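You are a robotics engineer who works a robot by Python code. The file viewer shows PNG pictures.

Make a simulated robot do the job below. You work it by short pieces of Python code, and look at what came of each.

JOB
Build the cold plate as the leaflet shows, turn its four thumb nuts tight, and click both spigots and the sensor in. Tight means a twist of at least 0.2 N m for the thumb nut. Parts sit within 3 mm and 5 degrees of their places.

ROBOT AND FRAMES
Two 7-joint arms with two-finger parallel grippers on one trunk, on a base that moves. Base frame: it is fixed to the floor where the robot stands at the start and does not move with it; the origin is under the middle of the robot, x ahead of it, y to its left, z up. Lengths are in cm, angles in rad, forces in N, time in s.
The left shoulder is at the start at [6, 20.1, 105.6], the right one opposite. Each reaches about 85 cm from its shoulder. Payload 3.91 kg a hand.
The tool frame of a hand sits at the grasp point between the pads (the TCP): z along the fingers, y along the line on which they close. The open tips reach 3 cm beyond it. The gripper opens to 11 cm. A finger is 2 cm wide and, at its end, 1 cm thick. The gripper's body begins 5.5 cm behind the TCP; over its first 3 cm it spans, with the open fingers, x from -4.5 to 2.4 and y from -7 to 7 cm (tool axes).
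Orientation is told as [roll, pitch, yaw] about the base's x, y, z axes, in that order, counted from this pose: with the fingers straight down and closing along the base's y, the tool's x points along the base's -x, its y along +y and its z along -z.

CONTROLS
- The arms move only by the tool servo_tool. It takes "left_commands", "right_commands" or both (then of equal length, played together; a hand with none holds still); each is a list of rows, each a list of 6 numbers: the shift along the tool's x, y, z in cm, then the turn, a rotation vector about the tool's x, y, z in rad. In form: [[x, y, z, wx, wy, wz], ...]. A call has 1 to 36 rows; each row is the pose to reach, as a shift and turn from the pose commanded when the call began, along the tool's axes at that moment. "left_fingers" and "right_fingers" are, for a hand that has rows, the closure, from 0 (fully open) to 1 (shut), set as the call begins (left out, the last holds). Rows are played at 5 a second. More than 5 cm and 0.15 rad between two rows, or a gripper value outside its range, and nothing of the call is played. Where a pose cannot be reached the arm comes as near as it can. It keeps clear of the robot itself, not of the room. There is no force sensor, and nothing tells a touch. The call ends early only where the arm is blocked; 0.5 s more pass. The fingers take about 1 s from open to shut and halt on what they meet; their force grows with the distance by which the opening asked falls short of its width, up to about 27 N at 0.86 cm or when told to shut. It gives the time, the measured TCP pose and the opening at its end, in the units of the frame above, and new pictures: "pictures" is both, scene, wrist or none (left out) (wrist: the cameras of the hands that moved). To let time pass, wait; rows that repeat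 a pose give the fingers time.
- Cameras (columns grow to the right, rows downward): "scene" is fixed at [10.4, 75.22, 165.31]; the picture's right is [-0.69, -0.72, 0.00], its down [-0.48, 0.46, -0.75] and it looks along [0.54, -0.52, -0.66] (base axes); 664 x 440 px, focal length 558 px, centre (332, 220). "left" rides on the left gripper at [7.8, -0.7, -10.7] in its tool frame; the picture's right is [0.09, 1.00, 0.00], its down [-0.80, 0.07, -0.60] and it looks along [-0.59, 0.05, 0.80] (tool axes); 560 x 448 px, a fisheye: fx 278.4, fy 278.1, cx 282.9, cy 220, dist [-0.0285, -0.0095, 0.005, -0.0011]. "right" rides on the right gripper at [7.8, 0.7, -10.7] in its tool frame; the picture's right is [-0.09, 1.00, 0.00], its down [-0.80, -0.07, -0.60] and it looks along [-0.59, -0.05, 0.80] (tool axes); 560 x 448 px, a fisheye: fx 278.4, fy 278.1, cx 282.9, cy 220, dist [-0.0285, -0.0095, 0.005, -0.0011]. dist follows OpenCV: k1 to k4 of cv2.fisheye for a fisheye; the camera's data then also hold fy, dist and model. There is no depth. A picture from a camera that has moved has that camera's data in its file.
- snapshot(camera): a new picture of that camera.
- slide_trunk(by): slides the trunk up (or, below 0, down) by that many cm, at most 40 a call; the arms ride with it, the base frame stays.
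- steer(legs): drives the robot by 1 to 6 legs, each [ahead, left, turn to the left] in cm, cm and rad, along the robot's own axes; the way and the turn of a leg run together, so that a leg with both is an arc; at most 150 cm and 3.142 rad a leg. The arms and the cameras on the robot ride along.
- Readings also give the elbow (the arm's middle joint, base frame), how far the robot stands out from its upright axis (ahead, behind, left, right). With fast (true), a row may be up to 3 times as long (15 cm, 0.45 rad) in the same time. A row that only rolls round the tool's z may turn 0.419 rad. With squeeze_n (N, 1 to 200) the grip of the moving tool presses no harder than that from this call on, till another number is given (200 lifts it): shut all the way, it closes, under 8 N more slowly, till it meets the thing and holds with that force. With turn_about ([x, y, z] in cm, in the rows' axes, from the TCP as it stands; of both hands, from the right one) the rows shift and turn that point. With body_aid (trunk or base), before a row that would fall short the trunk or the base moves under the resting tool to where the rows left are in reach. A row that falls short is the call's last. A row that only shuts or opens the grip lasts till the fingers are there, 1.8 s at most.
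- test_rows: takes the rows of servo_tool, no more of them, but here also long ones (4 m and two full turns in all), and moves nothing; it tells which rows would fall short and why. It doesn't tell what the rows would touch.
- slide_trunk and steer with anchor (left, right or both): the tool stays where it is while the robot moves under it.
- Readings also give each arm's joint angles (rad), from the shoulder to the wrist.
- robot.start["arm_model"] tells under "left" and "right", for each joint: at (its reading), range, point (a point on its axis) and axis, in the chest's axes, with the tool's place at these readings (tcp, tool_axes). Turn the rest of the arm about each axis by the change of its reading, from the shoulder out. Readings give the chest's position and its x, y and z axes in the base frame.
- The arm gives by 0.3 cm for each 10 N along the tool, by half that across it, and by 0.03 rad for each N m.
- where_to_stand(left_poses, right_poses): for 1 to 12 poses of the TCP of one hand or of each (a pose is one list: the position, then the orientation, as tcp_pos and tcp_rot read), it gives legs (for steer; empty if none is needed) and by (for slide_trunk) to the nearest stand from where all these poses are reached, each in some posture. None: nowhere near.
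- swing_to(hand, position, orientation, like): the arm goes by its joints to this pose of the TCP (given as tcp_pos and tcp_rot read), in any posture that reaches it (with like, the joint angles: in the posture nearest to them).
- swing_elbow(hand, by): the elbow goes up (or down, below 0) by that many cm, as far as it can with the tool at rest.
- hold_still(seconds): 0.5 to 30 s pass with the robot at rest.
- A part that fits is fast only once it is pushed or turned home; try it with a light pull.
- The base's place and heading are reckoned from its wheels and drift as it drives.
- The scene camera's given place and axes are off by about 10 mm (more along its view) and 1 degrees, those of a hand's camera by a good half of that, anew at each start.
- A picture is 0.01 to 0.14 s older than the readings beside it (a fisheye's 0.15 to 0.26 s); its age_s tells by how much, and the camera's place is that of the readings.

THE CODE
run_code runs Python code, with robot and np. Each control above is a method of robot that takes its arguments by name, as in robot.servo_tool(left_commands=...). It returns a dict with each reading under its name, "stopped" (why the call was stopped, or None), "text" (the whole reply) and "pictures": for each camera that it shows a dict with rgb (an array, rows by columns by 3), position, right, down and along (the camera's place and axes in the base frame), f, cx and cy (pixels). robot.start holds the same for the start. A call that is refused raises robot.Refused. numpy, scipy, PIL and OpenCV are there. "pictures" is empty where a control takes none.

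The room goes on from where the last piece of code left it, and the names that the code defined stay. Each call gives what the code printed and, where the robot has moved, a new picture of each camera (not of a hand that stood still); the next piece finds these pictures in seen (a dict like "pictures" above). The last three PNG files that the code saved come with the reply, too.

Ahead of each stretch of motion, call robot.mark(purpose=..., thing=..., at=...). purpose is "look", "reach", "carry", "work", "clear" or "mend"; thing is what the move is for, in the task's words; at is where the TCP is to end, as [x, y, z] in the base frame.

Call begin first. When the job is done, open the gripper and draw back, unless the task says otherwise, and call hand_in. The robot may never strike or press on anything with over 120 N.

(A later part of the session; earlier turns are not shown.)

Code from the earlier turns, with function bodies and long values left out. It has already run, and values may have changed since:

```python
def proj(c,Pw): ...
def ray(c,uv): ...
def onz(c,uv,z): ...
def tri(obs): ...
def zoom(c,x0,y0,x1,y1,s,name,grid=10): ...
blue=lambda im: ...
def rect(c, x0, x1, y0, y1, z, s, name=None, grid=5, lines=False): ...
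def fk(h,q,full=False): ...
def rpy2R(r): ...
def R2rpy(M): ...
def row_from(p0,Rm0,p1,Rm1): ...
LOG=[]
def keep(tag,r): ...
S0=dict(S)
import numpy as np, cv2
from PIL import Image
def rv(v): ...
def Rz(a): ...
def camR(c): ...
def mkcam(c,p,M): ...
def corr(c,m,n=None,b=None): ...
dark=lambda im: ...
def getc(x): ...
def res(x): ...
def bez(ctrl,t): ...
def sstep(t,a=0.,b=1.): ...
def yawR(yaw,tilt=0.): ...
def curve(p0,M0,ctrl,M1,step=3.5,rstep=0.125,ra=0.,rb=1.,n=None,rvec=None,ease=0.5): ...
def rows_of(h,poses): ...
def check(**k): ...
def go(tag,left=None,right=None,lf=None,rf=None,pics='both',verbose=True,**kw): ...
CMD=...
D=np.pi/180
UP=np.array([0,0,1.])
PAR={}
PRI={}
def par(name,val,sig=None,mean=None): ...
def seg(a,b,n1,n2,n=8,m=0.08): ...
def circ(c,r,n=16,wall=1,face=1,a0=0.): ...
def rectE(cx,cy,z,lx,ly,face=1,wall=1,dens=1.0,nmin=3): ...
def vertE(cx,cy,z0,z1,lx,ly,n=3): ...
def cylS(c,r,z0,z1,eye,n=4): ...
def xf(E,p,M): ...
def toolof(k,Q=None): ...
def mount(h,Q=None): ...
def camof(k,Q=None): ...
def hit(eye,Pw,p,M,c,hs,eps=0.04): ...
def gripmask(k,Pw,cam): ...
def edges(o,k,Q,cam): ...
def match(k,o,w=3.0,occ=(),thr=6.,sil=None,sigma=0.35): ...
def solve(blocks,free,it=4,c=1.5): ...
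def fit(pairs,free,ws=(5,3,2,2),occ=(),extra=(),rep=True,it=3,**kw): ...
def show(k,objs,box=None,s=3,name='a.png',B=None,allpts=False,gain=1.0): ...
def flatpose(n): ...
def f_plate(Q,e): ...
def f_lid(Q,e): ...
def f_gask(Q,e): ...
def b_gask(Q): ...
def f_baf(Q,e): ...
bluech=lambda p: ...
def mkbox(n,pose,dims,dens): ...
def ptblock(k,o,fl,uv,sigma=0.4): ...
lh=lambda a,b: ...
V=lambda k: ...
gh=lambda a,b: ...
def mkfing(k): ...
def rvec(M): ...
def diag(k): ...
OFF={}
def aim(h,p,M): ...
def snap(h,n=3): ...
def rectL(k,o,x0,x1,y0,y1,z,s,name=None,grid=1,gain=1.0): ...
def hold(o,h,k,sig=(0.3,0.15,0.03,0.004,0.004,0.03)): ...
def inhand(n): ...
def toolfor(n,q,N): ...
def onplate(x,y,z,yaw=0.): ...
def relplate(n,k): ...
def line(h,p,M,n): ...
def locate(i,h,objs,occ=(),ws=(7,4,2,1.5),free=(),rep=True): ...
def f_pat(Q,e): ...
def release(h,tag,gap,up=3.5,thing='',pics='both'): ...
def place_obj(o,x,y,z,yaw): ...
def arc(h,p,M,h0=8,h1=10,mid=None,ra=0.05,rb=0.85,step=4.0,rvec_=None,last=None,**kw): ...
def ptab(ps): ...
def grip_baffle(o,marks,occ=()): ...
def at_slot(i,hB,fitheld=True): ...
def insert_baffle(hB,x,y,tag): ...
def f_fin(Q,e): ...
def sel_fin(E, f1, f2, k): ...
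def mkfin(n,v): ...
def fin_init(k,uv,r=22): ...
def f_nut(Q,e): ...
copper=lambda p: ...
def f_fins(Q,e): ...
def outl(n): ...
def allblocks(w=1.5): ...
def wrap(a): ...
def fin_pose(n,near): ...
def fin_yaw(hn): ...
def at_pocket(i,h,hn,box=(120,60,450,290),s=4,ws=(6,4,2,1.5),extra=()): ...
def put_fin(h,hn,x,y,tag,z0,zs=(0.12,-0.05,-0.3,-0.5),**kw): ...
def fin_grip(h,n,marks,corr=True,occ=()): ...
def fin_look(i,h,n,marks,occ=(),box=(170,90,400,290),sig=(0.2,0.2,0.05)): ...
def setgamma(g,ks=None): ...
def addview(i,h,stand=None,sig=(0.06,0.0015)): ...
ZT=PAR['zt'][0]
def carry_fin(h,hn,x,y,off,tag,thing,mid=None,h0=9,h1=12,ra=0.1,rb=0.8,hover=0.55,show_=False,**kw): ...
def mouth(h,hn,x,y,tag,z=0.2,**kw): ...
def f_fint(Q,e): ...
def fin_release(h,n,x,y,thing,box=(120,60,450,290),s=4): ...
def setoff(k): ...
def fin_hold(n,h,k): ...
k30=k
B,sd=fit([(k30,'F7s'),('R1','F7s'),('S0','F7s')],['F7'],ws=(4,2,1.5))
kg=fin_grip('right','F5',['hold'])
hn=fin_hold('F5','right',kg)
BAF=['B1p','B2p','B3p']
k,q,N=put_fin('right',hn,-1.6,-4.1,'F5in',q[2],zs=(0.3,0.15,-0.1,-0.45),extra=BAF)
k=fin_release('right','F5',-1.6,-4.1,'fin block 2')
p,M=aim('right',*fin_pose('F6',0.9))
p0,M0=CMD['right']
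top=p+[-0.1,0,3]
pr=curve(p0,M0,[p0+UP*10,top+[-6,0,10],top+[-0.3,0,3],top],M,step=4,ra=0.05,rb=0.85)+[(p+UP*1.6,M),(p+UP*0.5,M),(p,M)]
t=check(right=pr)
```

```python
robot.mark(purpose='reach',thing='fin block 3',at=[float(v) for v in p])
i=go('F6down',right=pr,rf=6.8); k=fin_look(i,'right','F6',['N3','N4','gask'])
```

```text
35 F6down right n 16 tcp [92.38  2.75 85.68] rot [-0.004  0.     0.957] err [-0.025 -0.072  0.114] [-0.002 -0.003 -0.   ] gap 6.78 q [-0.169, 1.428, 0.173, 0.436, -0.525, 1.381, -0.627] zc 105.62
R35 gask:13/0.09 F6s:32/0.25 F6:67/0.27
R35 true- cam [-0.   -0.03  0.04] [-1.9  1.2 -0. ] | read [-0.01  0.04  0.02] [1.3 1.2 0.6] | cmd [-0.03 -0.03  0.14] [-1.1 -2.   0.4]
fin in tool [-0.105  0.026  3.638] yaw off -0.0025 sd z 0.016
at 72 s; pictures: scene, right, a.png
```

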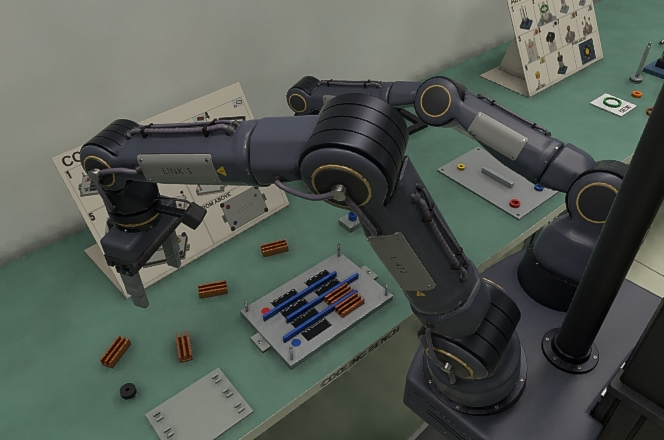

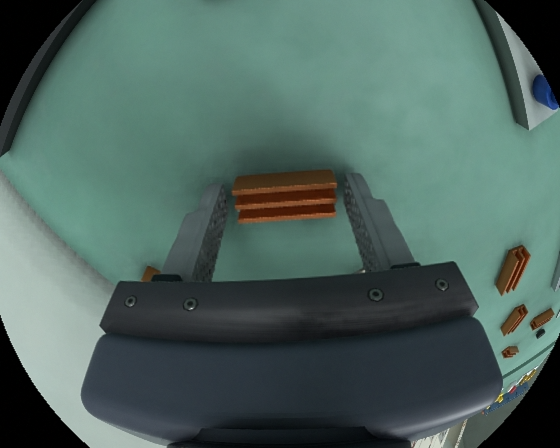

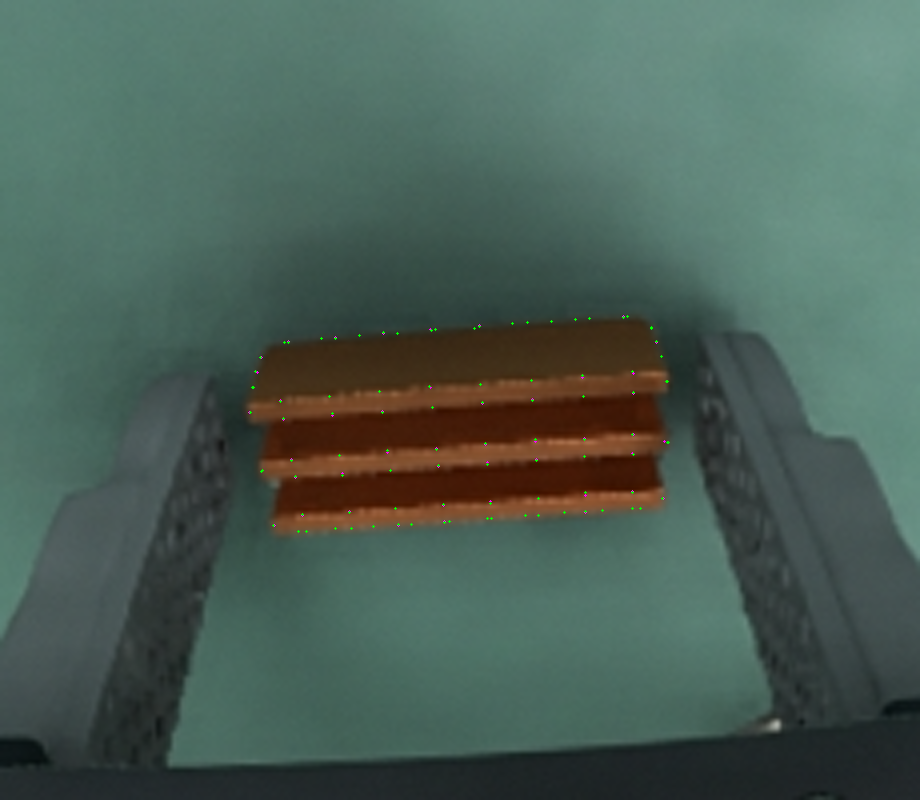

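```python
kg=fin_grip('right','F6',['gask'])
hn=fin_hold('F6','right',kg)
if abs(LOG[-1]['r']['right_finger_gap']-5.59)<0.1:
    RO=(np.array([-0.1,0.0,0.17]),rv([0,0,0.0]))
    OFF['right']=RO
    p,M=aim('right',*toolfor(hn,*onplate(1.6,-4.1,0.5,fin_yaw(hn)))); p0,M0=CMD['right']; top=p+UP*2.2
    ps=curve(p0,M0,[p0+[-0.3,0,7],p0+[-6,2,12],top+UP*10,top+UP*4,top],M,step=4.0,ra=0.15,rb=0.8)+[(p+UP*1.2,M),(p+UP*0.4,M),(p,M)]
    ptab(ps); t=check(right=ps); print(t)
    if t.startswith('every'):
        robot.mark(purpose='carry',thing='fin block 3 to its pocket',at=[float(v) for v in p-UP*0.8])
        i=go('F6carry',right=ps); k,q,N=at_pocket(i,'right',hn,extra=BAF)
```

```text
corr [ 0.047  0.097 -0.018]
36 F6grip right n 2 tcp [92.45  3.04 85.62] rot [0.    0.003 0.958] err [-0.002  0.121  0.072] [-0.003  0.001 -0.002] gap 5.54 q [-0.175, 1.438, 0.173, 0.414, -0.525, 1.395, -0.628] zc 105.61
R36 gask:12/0.08 F6s:32/0.29 F6:68/0.30
R36 true- cam [ 0.02 -0.02  0.13] [-1.8  0.4 -0.4] | read [-0.03 -0.13  0.04] [-1.7  0.5 -0.5] | cmd [-0.04 -0.01  0.11] [-4.6  1.4 -2.2]
fin in tool [0.058 0.001 3.59 ] yaw off -0.0022 sd z 0.016
[[91.933  3.117 88.215  0.001  0.     0.96 ]
 [90.344  3.992 90.743  0.001  0.     0.96 ]
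 [87.935  5.522 92.691  0.001  0.     0.899]
 [85.223  7.375 94.057  0.001  0.001  0.786]
 [82.763  9.128 94.913  0.001  0.002  0.663]
 [80.435 10.832 95.494  0.001  0.002  0.536]
 [78.146 12.542 95.886  0.001  0.003  0.407]
 [75.826 14.303 96.12   0.     0.003  0.278]
 [73.388 16.182 96.184  0.     0.004  0.151]
 [70.659 18.315 96.003 -0.     0.004  0.028]
 [67.775 20.603 95.41  -0.001  0.005 -0.068]
 [65.24  22.643 94.245 -0.001  0.005 -0.077]
 [63.471 24.087 92.161 -0.001  0.005 -0.077]
 [63.079 24.41  89.502 -0.001  0.005 -0.077]
 [63.079 24.41  88.502 -0.001  0.005 -0.077]
 [63.079 24.41  87.702 -0.001  0.005 -0.077]
 [63.079 24.41  87.302 -0.001  0.005 -0.077]]
every row is in reach
37 F6carry right n 17 tcp [62.81 24.54 87.28] rot [ 0.     0.004 -0.071] err [-0.269  0.13  -0.022] [ 0.001 -0.001  0.006] gap 5.54 q [-0.791, 1.082, 0.023, 1.468, -0.339, 0.88, 1.133] zc 105.77
R37 plate:89/0.28 pat:68/0.13 B1p:54/0.48 B2p:33/0.44 B3p:54/0.36
R37 true- cam [ 0.01 -0.15  0.12] [-2.1  0.4 -2.1] | read [ 0.03 -0.02  0.28] [-4.7  1.2 -0.8] | cmd [-0.23  0.11  0.26] [-4.2  0.5  4.8]
R37 F6h:55/0.36 F6hs:16/0.39
inhand [ 0.044 -0.004  3.599 -0.     0.001  0.   ]
on plate [ 1.47  -4.017  0.578] [-0.004  0.001  0.005]
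at 77 s; pictures: scene, right, a.png
```

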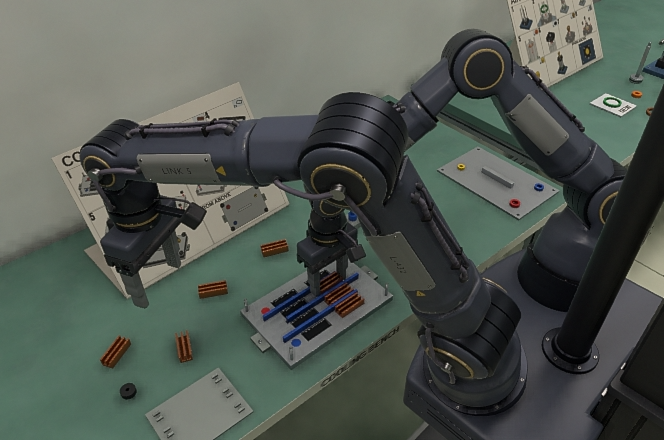

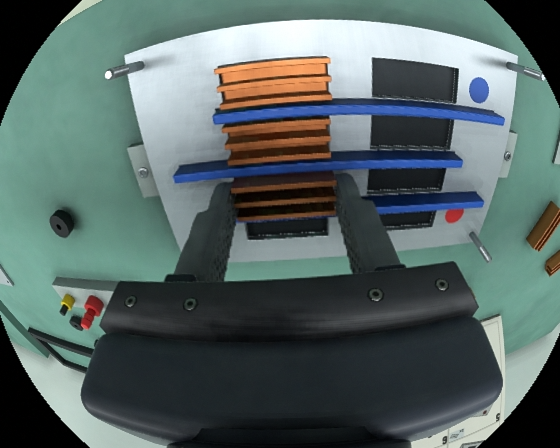

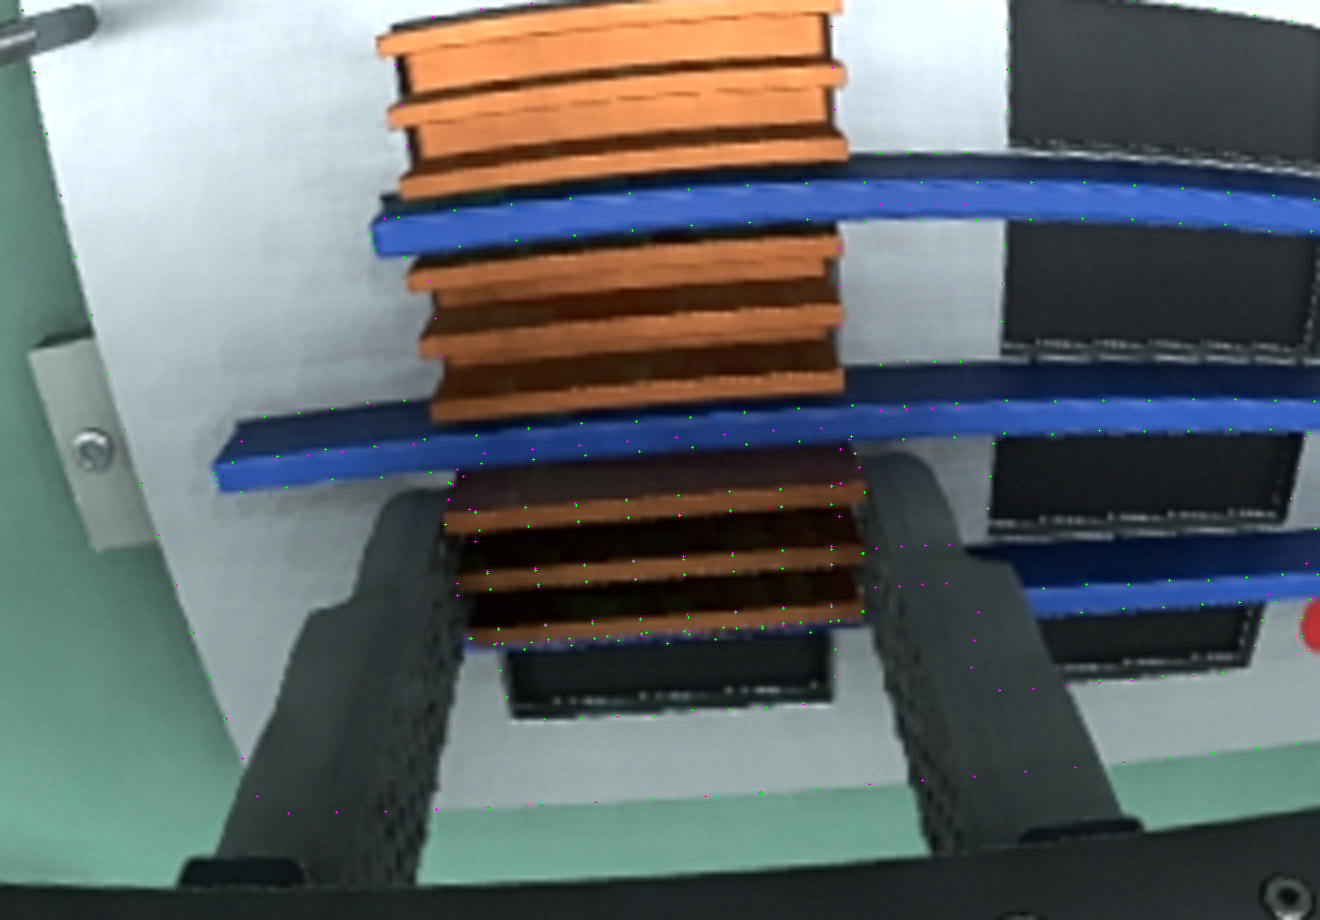

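```python
k,q,N=put_fin('right',hn,1.6,-4.1,'F6in',q[2],zs=(0.3,0.15,-0.1,-0.5),extra=BAF)
```

```text
38 F6in right n 4 tcp [63.11 24.33 86.49] rot [-0.002  0.007 -0.078] err [-0.087  0.026  0.266] [-0.002  0.004  0.003] gap 5.55 q [-0.782, 1.096, 0.017, 1.47, -0.339, 0.862, 1.134] zc 105.78
R38 plate:87/0.29 pat:66/0.17 B1p:54/0.33 B2p:41/0.31 B3p:54/0.39
R38 true- cam [ 0.12  0.01 -0.03] [-2.1  0.6  0.8] | read [-0.1   0.03  0.05] [-1.1 -2.5 -1.3] | cmd [-0.18  0.05  0.32] [-3.6  1.2  1.9]
R38 F6h:53/0.36 F6hs:16/0.25
inhand [ 0.038 -0.     3.601 -0.     0.001  0.   ]
on plate [ 1.66  -4.159 -0.443] [-0.002  0.001 -0.003]
at 78 s; pictures: scene, right, a.png
```

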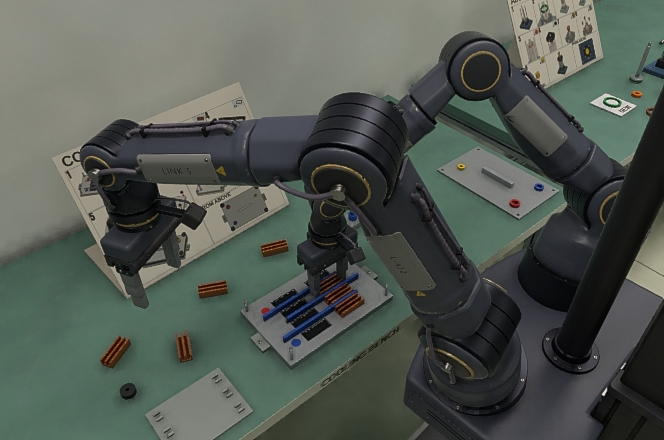

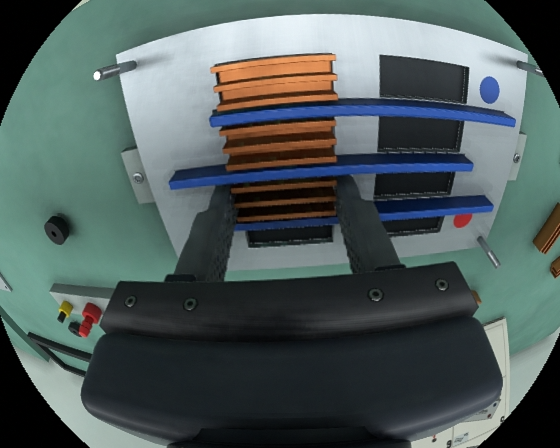

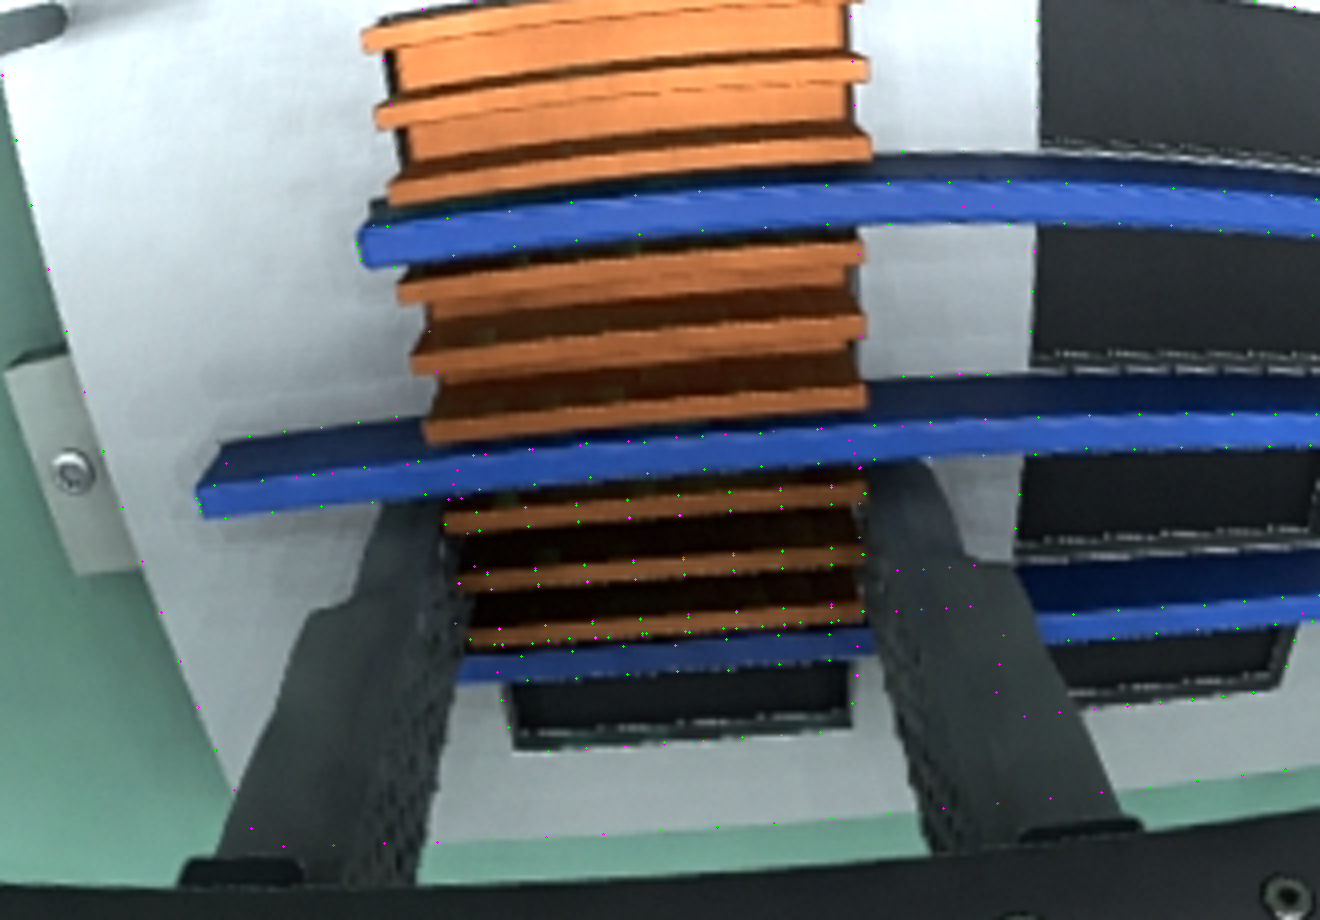

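```python
k=fin_release('right','F6',1.6,-4.1,'fin block 3')
zoom(V('R17'),440,120,560,340,5,'a.png')
# hand outline in the start picture (left hand), with a box model
def drawbox(im,cam,p,M,lo,hi,box,s,col):
    c=np.array([[x,y,z] for x in (lo[0],hi[0]) for y in (lo[1],hi[1]) for z in (lo[2],hi[2])]); uv=(proj(cam,c@M.T+p)-box[:2]+.5)*s
    for a in range(8):
        for b in (1,2,4):
            if not a&b: cv2.line(im,tuple(int(v) for v in uv[a]),tuple(int(v) for v in uv[a|b]),col,1)
ims=[]
for pic,kk,box in ((S0,'L0',(400,80,560,270)),(LOG[2]['pics']['scene'],'L2',(70,130,230,320))):
    im=np.ascontiguousarray(cv2.resize(np.clip(pic['rgb'][box[1]:box[3],box[0]:box[2]]*1.5,0,255).astype(np.uint8),None,fx=4.4,fy=4.4,interpolation=cv2.INTER_CUBIC))
    p,M=toolof(kk); drawbox(im,camof('S0'),p,M,(-4.5,-7,-8.5),(2.4,7,-5.5),np.array(box),4.4,(255,255,0)); drawbox(im,camof('S0'),p,M,(-4.5,-7,-13),(2.4,7,-8.5),np.array(box),4.4,(0,255,255))
    t,N=mount('left'); drawbox(im,camof('S0'),p+M@t,M@N,(-2.1,-2.1,-2.5),(2.1,2.1,0.2),np.array(box),4.4,(255,0,255)); ims.append(im)
Image.fromarray(np.hstack(ims)).save('b.png')
zoom(V('R30'),400,0,560,310,4,'c.png')
```

```text
39 F6rel right n 4 tcp [62.96 24.35 89.27] rot [-0.002  0.008 -0.077] err [-0.237  0.046  0.046] [-0.002  0.005  0.004] gap 6.79 q [-0.792, 1.044, 0.026, 1.463, -0.325, 0.925, 1.126] zc 105.76
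R39 plate:88/0.19 pat:67/0.14
R39 true- cam [ 0.01 -0.08 -0.1 ] [-1.4  1.2 -0.2] | read [ 0.02 -0.02  0.06] [-1.5 -2.5 -2.3] | cmd [-0.22  0.03  0.1 ] [-3.9  2.2  1.9]
R39 F6p:56/0.28
F6p [ 1.589 -4.164 -0.37  -0.002  0.019 -0.003] [0.034 0.025 0.043 0.019 0.01  0.01 ]
at 80 s; pictures: scene, right, a.png, b.png, c.png
```

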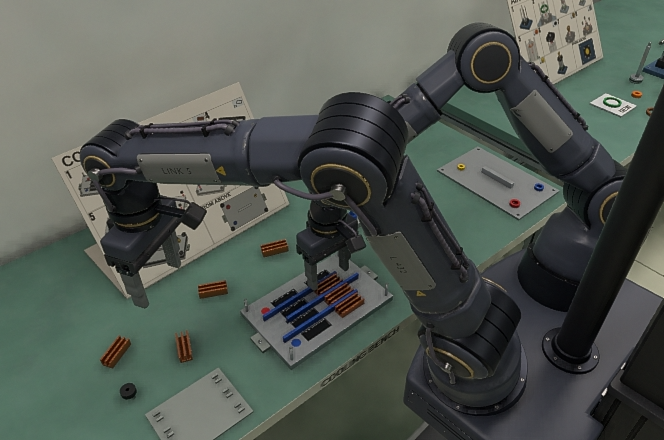

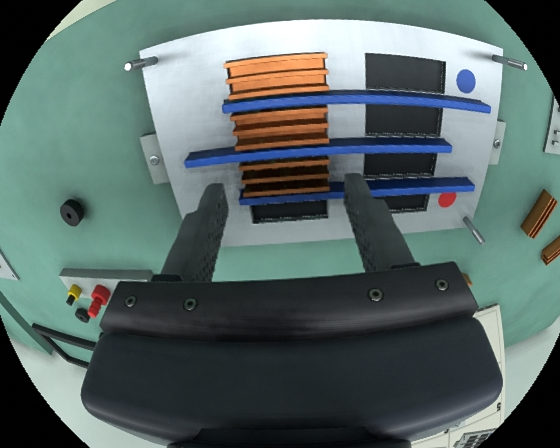

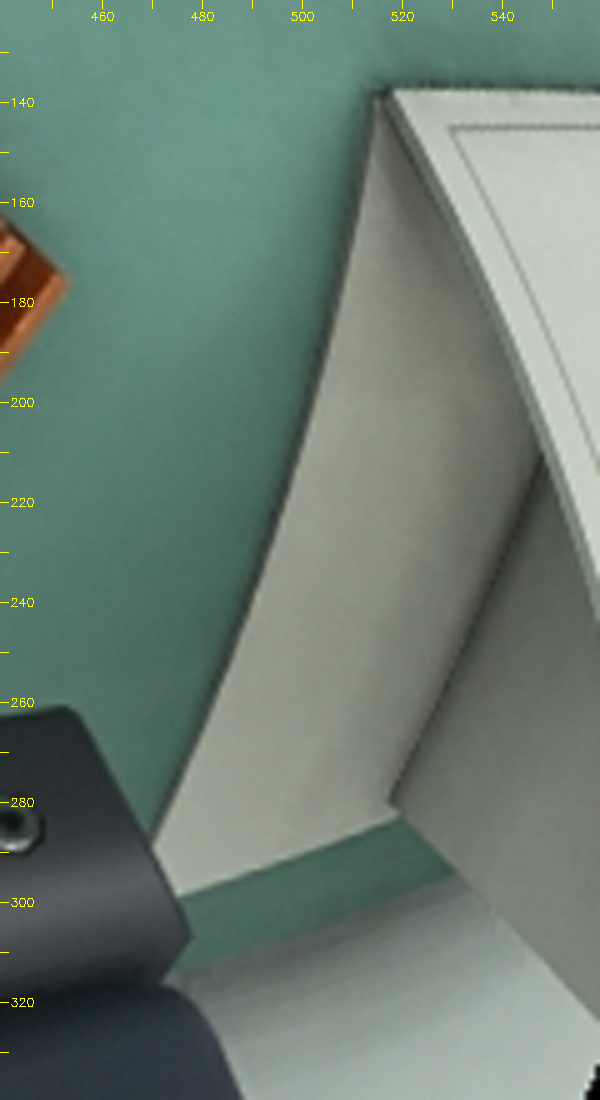

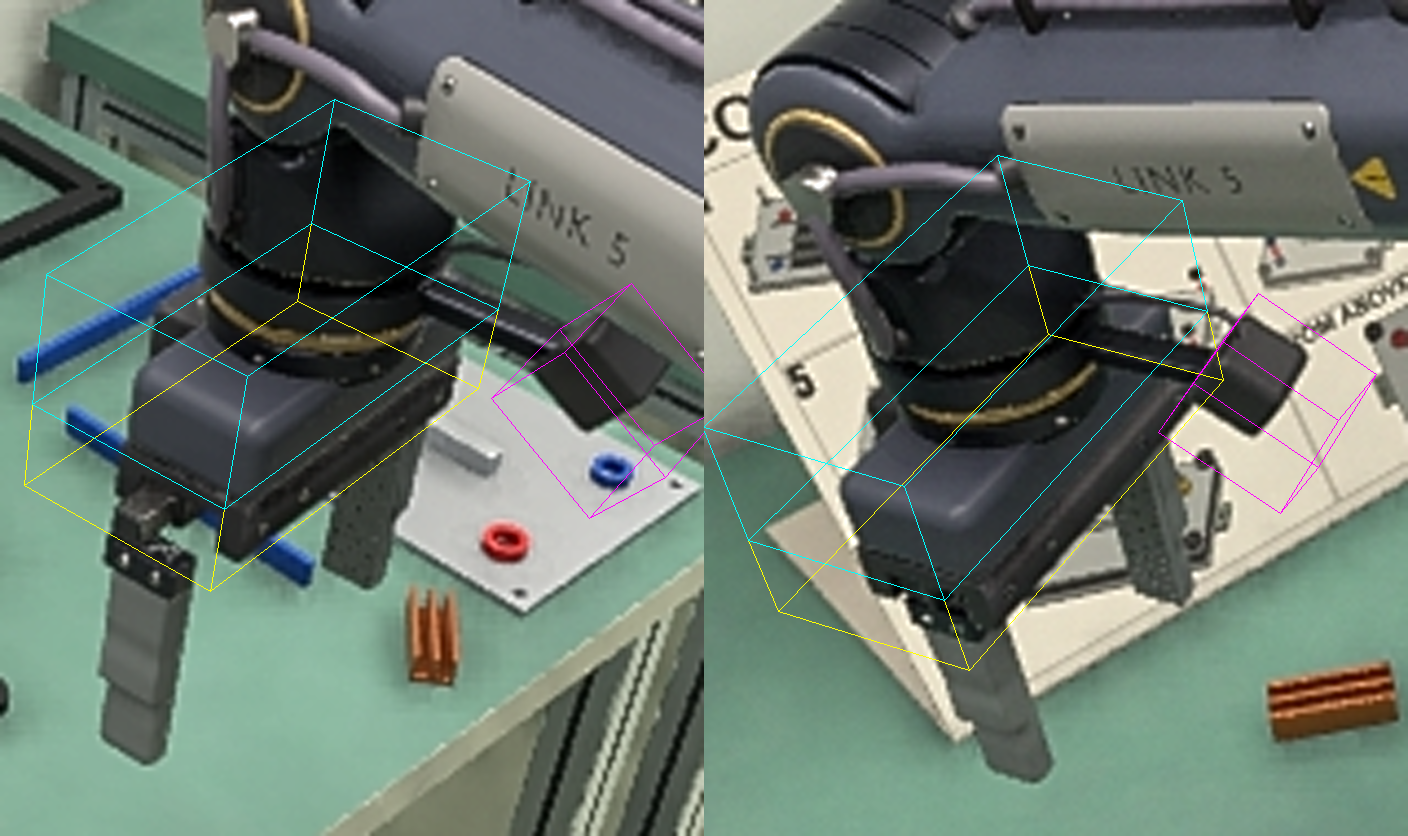

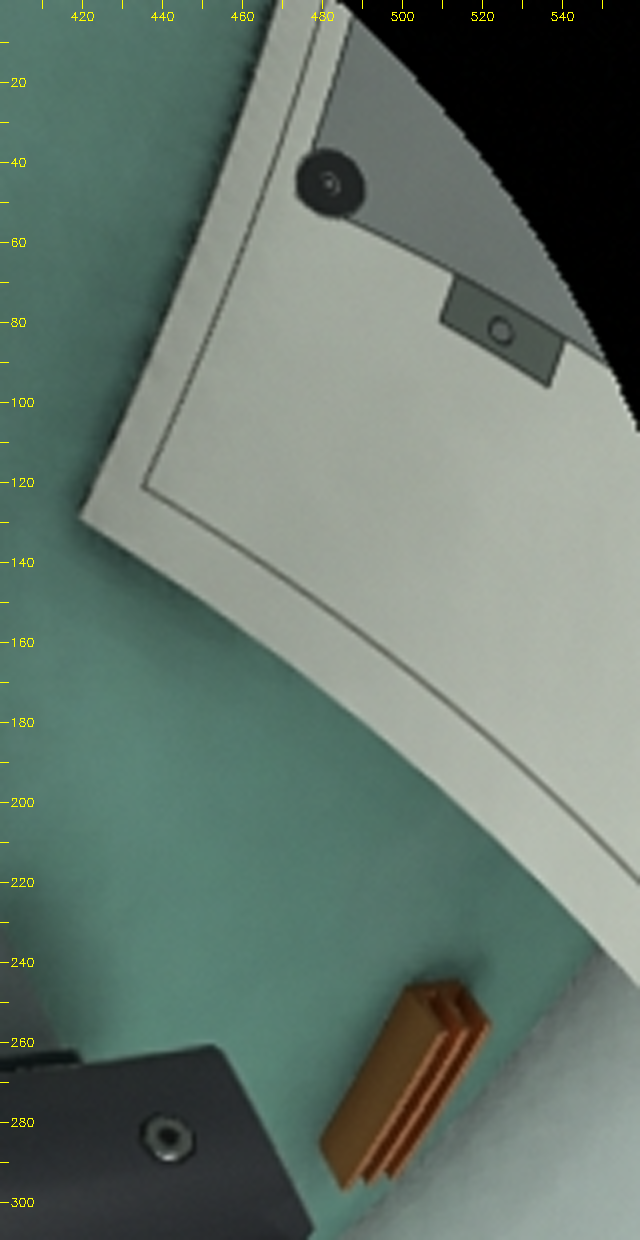

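```python
c=camof('R17'); print('leaflet',onz(c,(515,137),ZT+.1),onz(c,(470,289),ZT+.1),onz(c,(517,280),ZT+.2),onz(camof('R30'),(419.5,129),ZT+.3),'bench back',onz(c,(478,314),ZT),onz(c,(530,294),ZT),onz(camof('R30'),(520,268),ZT),onz(camof('R30'),(488,303),ZT))
for uv in ((238,82),(290,203)):
    c=camof('S0'); d=ray(c,uv); print([ (c['position']+d*(x-c['position'][0])/d[0]).round(1) for x in (89,100,102,104)])
def f7_pose(t,s_low=-0.2,z_low=0.62):
    f=PAR['F7']; y=f[2]+np.pi/2; M=yawR(y,t); e=np.array([np.cos(y),np.sin(y),0])
    return np.array([f[0],f[1],PAR['zt'][0]])+s_low*e+z_low*UP-M[:,0]-3*M[:,2],M
def f7_path(t):
    p,M=aim('right',*f7_pose(t)); p0,M0=CMD['right']; pre=p-M[:,2]*3+UP*0.8
    return curve(p0,M0,[p0+UP*10,np.array([80,2,101]),pre-M[:,2]*8+UP*2,pre],M,step=4,ra=0.1,rb=0.9)+[(p+(pre-p)*a,M) for a in (0.55,0.2,0)]
OFF['right']=(np.array([-0.05,0.0,0.1]),rv([0,0,0.0]))
for td in (33,35,37,39):
    p,M=f7_pose(td*D); w=p-20.5*M[:,2]; print(td,p,w,np.linalg.norm(w-[30.1,-11.1,105.6]).round(1),check(right=f7_path(td*D))[:150])
pr=f7_path(37*D); tm=mount('right')[0]
for a,A in pr:
    cs=np.array([a+A@[x,5.8,z] for x in (-4.5,2.4) for z in (-5.5,-10)]); j=cs[:,1].argmax()
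    print(a.round(1),'cam',(a+A@tm).round(1),'left corner',cs[j].round(1),'tip',(a+A@[1,0,3]).round(1))
```

```text
leaflet [89.023 12.222 82.166] [105.956  12.13   82.166] [107.389  20.439  82.266] [89.08  12.19  82.366] bench back [112.9    16.175  82.066] [113.256  27.042  82.066] [111.09    4.417  82.066] [110.872  -1.688  82.066]
[array([ 89. ,  22.1, 117.4]), array([100. ,  14.8, 110.7]), array([102. ,  13.4, 109.5]), array([104. ,  12.1, 108.3])]
[array([89. , 11.8, 82.4]), array([100. ,   3. ,  70.9]), array([102. ,   1.4,  68.8]), array([104. ,  -0.2,  66.7])]
33 [104.789   3.732  85.747] [ 94.09    0.542 102.939] 65.1 every row is in reach
35 [104.687   3.702  85.717] [ 93.419   0.343 102.51 ] 64.4 every row is in reach
37 [104.587   3.672  85.684] [ 92.764   0.147 102.056] 63.8 every row is in reach
39 [104.487   3.642  85.647] [ 92.124  -0.044 101.578] 63.1 every row is in reach
[63.7 23.7 91.8] cam [ 55.5  24.9 102.6] left corner [61.8 29.7 97.3] tip [62.7 23.8 88.8]
[65.  22.1 93.9] cam [ 56.9  23.3 104.8] left corner [63.1 28.1 99.4] tip [64.  22.2 90.9]
[67.1 19.9 95.5] cam [ 58.5  20.9 106.1] left corner [ 64.8  25.9 101. ] tip [66.2 20.  92.5]
[69.5 17.6 96.7] cam [ 60.5  18.3 106.8] left corner [ 66.9  23.4 102.1] tip [68.7 17.6 93.6]
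[72.3 15.1 97.5] cam [ 62.7  15.4 107.1] left corner [ 69.2  20.8 102.7] tip [71.7 15.1 94.4]
[75.4 12.6 98. ] cam [ 65.1  12.5 106.9] left corner [ 78.4  18.4 104.4] tip [75.  12.7 94.8]
[78.7 10.3 98.1] cam [ 67.8   9.7 106.3] left corner [ 81.   16.1 104.8] tip [78.5 10.4 95. ]
[82.1  8.2 98. ] cam [ 70.7   7.  105.3] left corner [ 83.7  14.  104.9] tip [82.2  8.3 94.9]
[85.7  6.3 97.6] cam [ 73.8   4.7 104. ] left corner [ 86.5  12.2 104.7] tip [86.   6.5 94.5]
[89.3  4.8 96.9] cam [ 77.    2.6 102.4] left corner [ 89.4  10.6 104. ] tip [89.8  5.  93.8]
[92.8  3.7 95.9] cam [ 80.3   1.1 100.6] left corner [ 92.3   9.5 103. ] tip [93.5  3.9 92.8]
[96.1  3.  94.5] cam [83.5  0.1 98.7] left corner [ 95.1   8.7 101.7] tip [96.9  3.3 91.5]
[99.   2.8 92.9] cam [86.3 -0.4 96.6] left corner [ 97.6   8.4 100. ] tip [99.9  3.1 89.9]
[101.3   2.9  90.9] cam [88.6 -0.4 94.6] left corner [99.9  8.5 98. ] tip [102.3   3.1  87.9]
[102.9   3.2  88.8] cam [90.2 -0.1 92.5] left corner [101.5   8.8  95.9] tip [103.9   3.4  85.8]
[103.7   3.4  87.3] cam [91.   0.2 91. ] left corner [102.3   9.   94.4] tip [104.6   3.7  84.3]
[104.3   3.6  86.2] cam [91.6  0.3 89.9] left corner [102.9   9.2  93.3] tip [105.3   3.9  83.2]
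[104.6   3.7  85.6] cam [91.9  0.4 89.3] left corner [103.3   9.3  92.7] tip [105.6   4.   82.6]
at 80 s; pictures: scene
```

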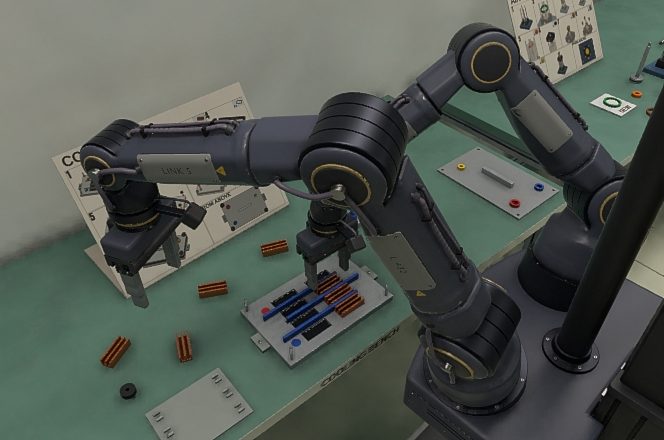

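```python
T7=36*D
pr=f7_path(T7); p,M=f7_pose(T7); f=PAR['F7']; N7=Rz(f[2]); t7=M.T@(np.array([f[0],f[1],ZT])-p); Nh=M.T@N7
q,N=onplate(4.8,-4.1,-0.4,-90*D); Mp=N@Nh.T; pp=q-Mp@t7; print(pp,R2rpy(Mp),'cam',pp+Mp@tm)
print(check(right=pr+[(p-M[:,2]*8+UP*4,M),(pp+UP*8,Mp),(pp,Mp)]))
robot.mark(purpose='reach',thing='fin block 4, at the back of the bench',at=[float(v) for v in p])
i=go('F7pre',right=pr[:-3],rf=6.8); k=fin_look(i,'right','F7',[],box=(150,40,420,290),sig=(0.3,0.3,0.08))
print(PAR['F7'])
```

```text
[64.945 24.263 86.617] [ 0.    -0.628 -0.074] cam [52.006 25.761 90.54 ]
every row is in reach
40 F7pre right n 15 tcp [103.11   3.16  89.01] rot [ 0.    -0.623  0.284] err [ 0.113 -0.023  0.182] [-0.002  0.005 -0.006] gap 6.79 q [-0.124, 1.344, 0.134, 0.588, -0.525, 0.677, 0.049] zc 105.55
R40 F7s:30/0.27 F7:62/0.27
R40 true- cam [ 0.03 -0.04  0.01] [-0.3  1.5 -1.1] | read [-0.01  0.03  0.02] [0.  0.3 1. ] | cmd [0.1  0.01 0.21] [-1.5  5.4 -4.7]
fin in tool [1.936 0.172 7.189] yaw off -0.0243 sd z 0.016
[105.564   4.096  -1.261]
at 83 s; pictures: scene, right, a.png
```

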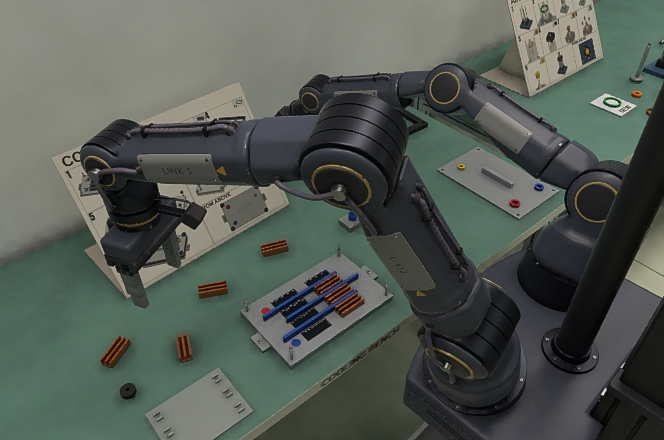

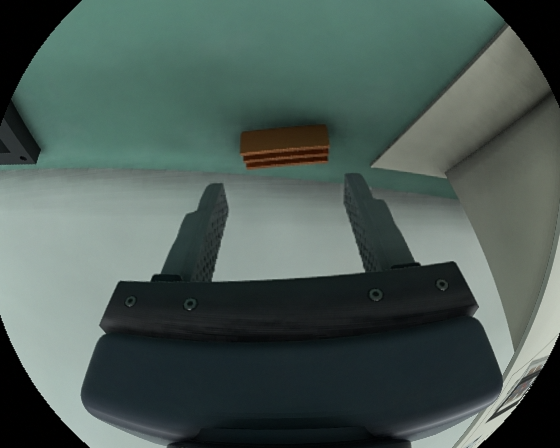

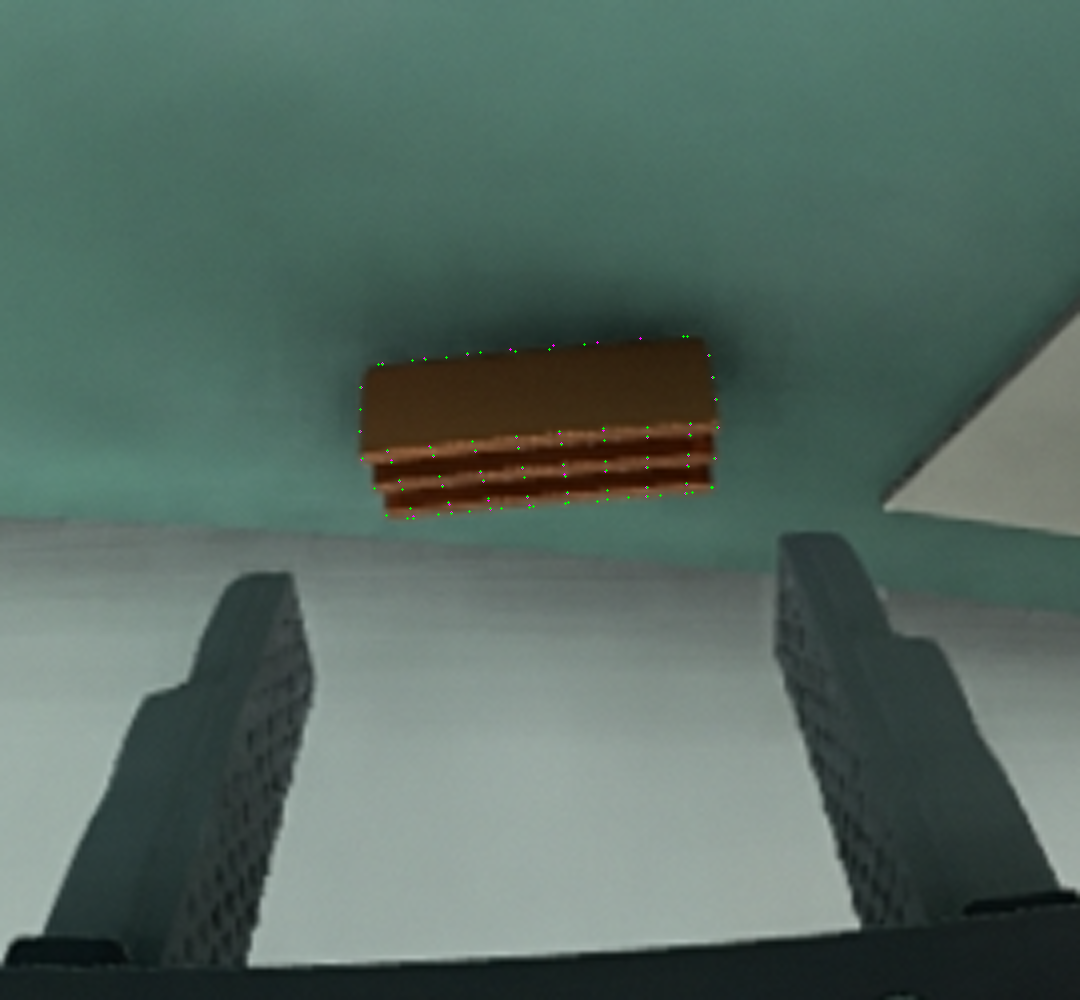

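```python
p,M=aim('right',*f7_pose(T7)); p0,M0=CMD['right']
ps=[(p+(p0-p)*a,M) for a in (0.6,0.25,0.08,0)]; print(check(right=ps))
i=go('F7down',right=ps,pics='wrist'); k=fin_look(i,'right','F7',['gask'],box=(150,80,420,290),sig=(0.1,0.1,0.02))
def f7_rel(k):
    p,M=toolof(k); f=PAR['F7']; y=f[2]+np.pi/2; e=np.array([np.cos(y),np.sin(y),0]); lc=p+M@[1,0,3]-[f[0],f[1],ZT]; print('low corner s,z',(lc@e).round(3),lc[2].round(3))
f7_rel(k)
```

```text
every row is in reach
41 F7down right n 4 tcp [104.47   3.9   85.64] rot [ 0.004 -0.628  0.31 ] err [0.106 0.166 0.145] [ 0.002  0.003 -0.002] gap 6.79 q [-0.108, 1.477, 0.171, 0.421, -0.506, 0.698, -0.042] zc 105.55
R41 gask:1/1.73 F7s:20/0.18 F7:55/0.32
R41 true- cam [-0.02  0.05  0.16] [-2.1  2.2  0.1] | read [-0.04 -0.08  0.01] [-0.8 -0.2 -0.5] | cmd [0.07 0.09 0.15] [ 1.6  3.2 -2.2]
fin in tool [ 1.12  -0.171  3.614] yaw off 0.0001 sd z 0.011
low corner s,z -0.264 0.568
at 84 s; pictures: scene, right, a.png
```

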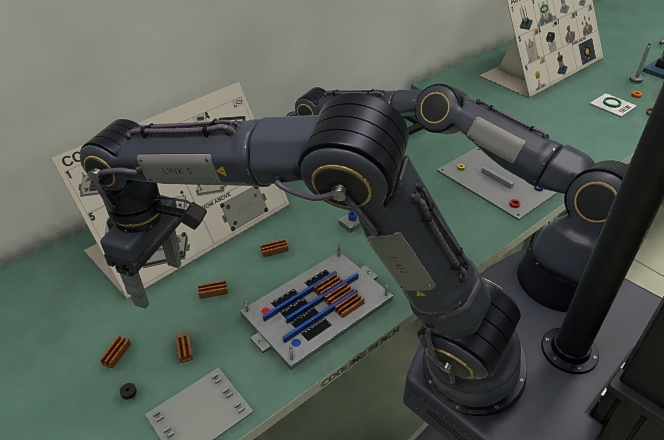

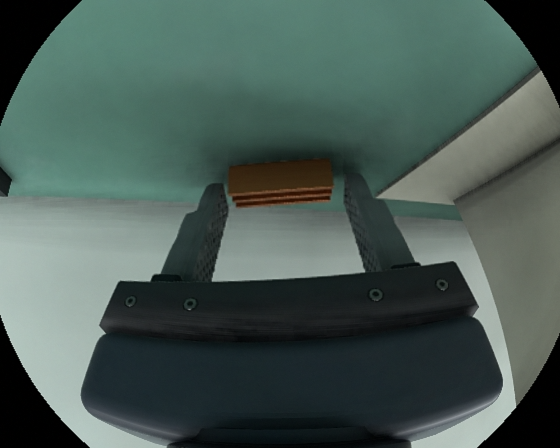

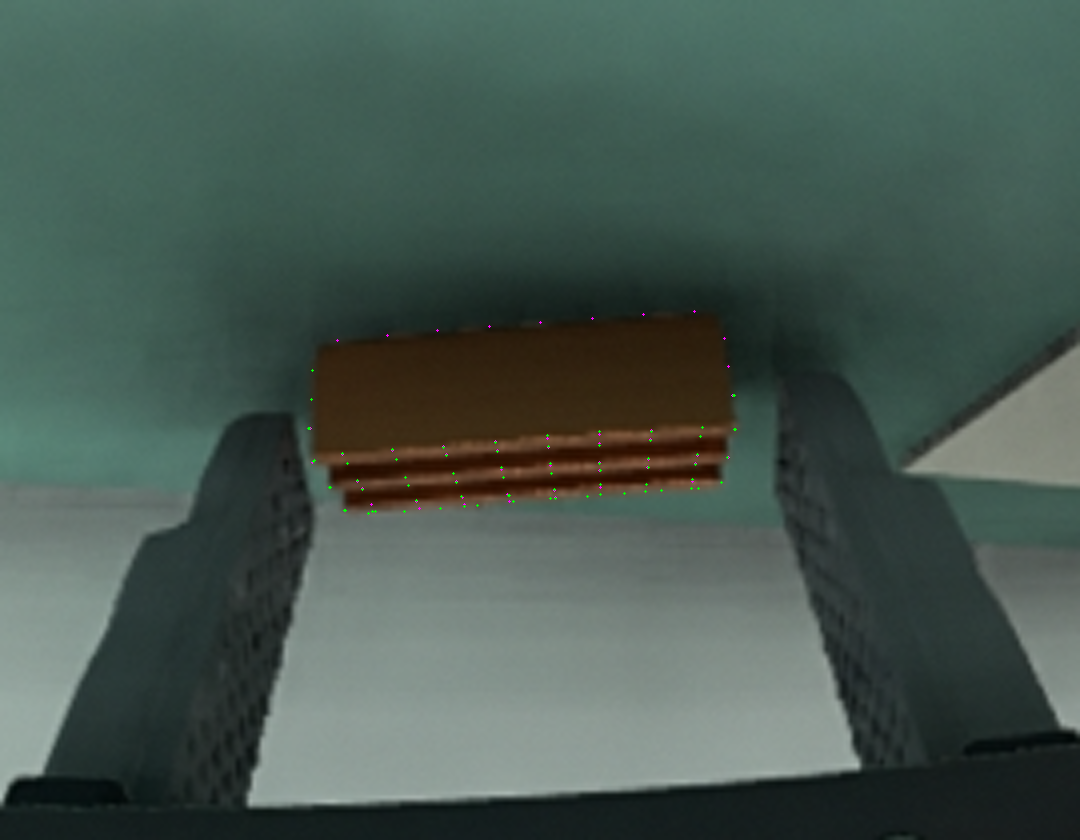

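```python
p,M=aim('right',*f7_pose(T7)); print(p-CMD['right'][0])
i=go('F7grip',right=[(p,M),(p,M)],rf=0,pics='wrist'); kg=fin_look(i,'right','F7',[],box=(150,80,420,290),sig=(0.1,0.1,0.02)); f7_rel(kg)
hn=fin_hold('F7','right',kg); PRI[hn]=(PRI[hn][0],np.array([.05,.03,.05,.004,.02,.004]))
def fin_yaw(hn): return np.pi/2*np.sign(inhand(hn)[1][1,0])
OFF['right']=(np.array([-0.12,0.03,0.17]),rv([0,0,0.0]))
p,M=aim('right',*toolfor(hn,*onplate(4.8,-4.1,0.7,fin_yaw(hn)))); p0,M0=CMD['right']; top=p+UP*2.2
ps=curve(p0,M0,[p0+[-1,-0.3,6],p0+[-9,-4,12],np.array([80,2,100]),top+UP*10,top+UP*4,top],M,step=3.8,ra=0.3,rb=0.85)+[(p+UP*1.2,M),(p+UP*0.4,M),(p,M)]
for a,A in ps:
    cs=np.array([a+A@[x,5.8,z] for x in (-4.5,2.4) for z in (-5.5,-10)]); j=cs[:,1].argmax()
    print(a.round(1),'cam',(a+A@tm).round(1),'left corner',cs[j].round(1),'tip',(a+A@[1,0,3]).round(1))
print(check(right=ps))
```

```text
[ 0.109 -0.135  0.051]
42 F7grip right n 2 tcp [104.41   3.74  85.65] rot [ 0.003 -0.627  0.31 ] err [-0.063  0.14   0.104] [ 0.003  0.003 -0.002] gap 5.6 q [-0.108, 1.484, 0.173, 0.405, -0.504, 0.71, -0.049] zc 105.55
R42 F7s:17/0.34 F7:53/0.28
R42 true- cam [-0.02 -0.03  0.16] [-0.   1.7 -0.4] | read [ 0.03 -0.02  0.02] [-0.6  1.3  0.4] | cmd [-0.03  0.12  0.12] [ 1.9  4.6 -1.8]
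fin in tool [ 1.095 -0.011  3.654] yaw off 0.0023 sd z 0.014
low corner s,z -0.306 0.586
[103.6   3.3  88. ] cam [91.  -0.2 91.9] left corner [102.2   9.   95. ] tip [104.5   3.6  84.9]
[101.8   2.9  90.2] cam [89.2 -0.6 94.1] left corner [100.4   8.6  97.3] tip [102.7   3.2  87.2]
[99.3  2.7 92.2] cam [86.7 -0.8 96.1] left corner [97.9  8.4 99.3] tip [100.2   3.   89.2]
[96.2  2.9 93.9] cam [83.7 -0.6 97.8] left corner [ 94.8   8.6 101. ] tip [97.2  3.2 90.9]
[92.9  3.6 95.2] cam [80.4  0.1 99.1] left corner [ 91.5   9.3 102.3] tip [93.8  3.9 92.2]
[89.4  4.8 96.3] cam [ 76.8   1.6 100.2] left corner [ 88.2  10.5 103.3] tip [90.4  5.1 93.2]
[85.9  6.4 97. ] cam [ 73.2   3.8 100.9] left corner [ 84.9  12.1 104.1] tip [86.9  6.6 94. ]
[82.5  8.3 97.5] cam [ 69.6   6.4 101.4] left corner [ 81.9  14.1 104.6] tip [83.5  8.5 94.4]
[79.2 10.5 97.7] cam [ 66.3   9.4 101.6] left corner [ 78.9  16.3 104.8] tip [80.2 10.6 94.7]
[76.1 12.8 97.6] cam [ 63.1  12.5 101.6] left corner [ 76.2  18.6 104.7] tip [77.1 12.9 94.6]
[73.2 15.3 97.3] cam [ 60.2  15.7 101.3] left corner [ 73.6  21.1 104.4] tip [74.2 15.3 94.3]
[70.6 17.8 96.8] cam [ 57.7  18.8 100.7] left corner [ 63.   23.9 103.5] tip [71.6 17.8 93.7]
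[68.3 20.2 95.8] cam [55.4 21.6 99.8] left corner [ 60.9  26.5 102.5] tip [69.3 20.1 92.8]
[66.4 22.4 94.4] cam [53.5 23.8 98.4] left corner [ 59.1  28.7 101.1] tip [67.4 22.3 91.4]
[65.2 23.9 92.3] cam [52.3 25.4 96.2] left corner [57.9 30.2 99. ] tip [66.2 23.8 89.2]
[65.  24.2 89.7] cam [52.  25.7 93.7] left corner [57.6 30.6 96.4] tip [65.9 24.2 86.7]
[65.  24.2 88.7] cam [52.  25.7 92.7] left corner [57.6 30.6 95.4] tip [65.9 24.2 85.7]
[65.  24.2 87.9] cam [52.  25.7 91.9] left corner [57.6 30.6 94.6] tip [65.9 24.2 84.9]
[65.  24.2 87.5] cam [52.  25.7 91.5] left corner [57.6 30.6 94.2] tip [65.9 24.2 84.5]
every row is in reach
at 86 s; pictures: scene, right, a.png
```

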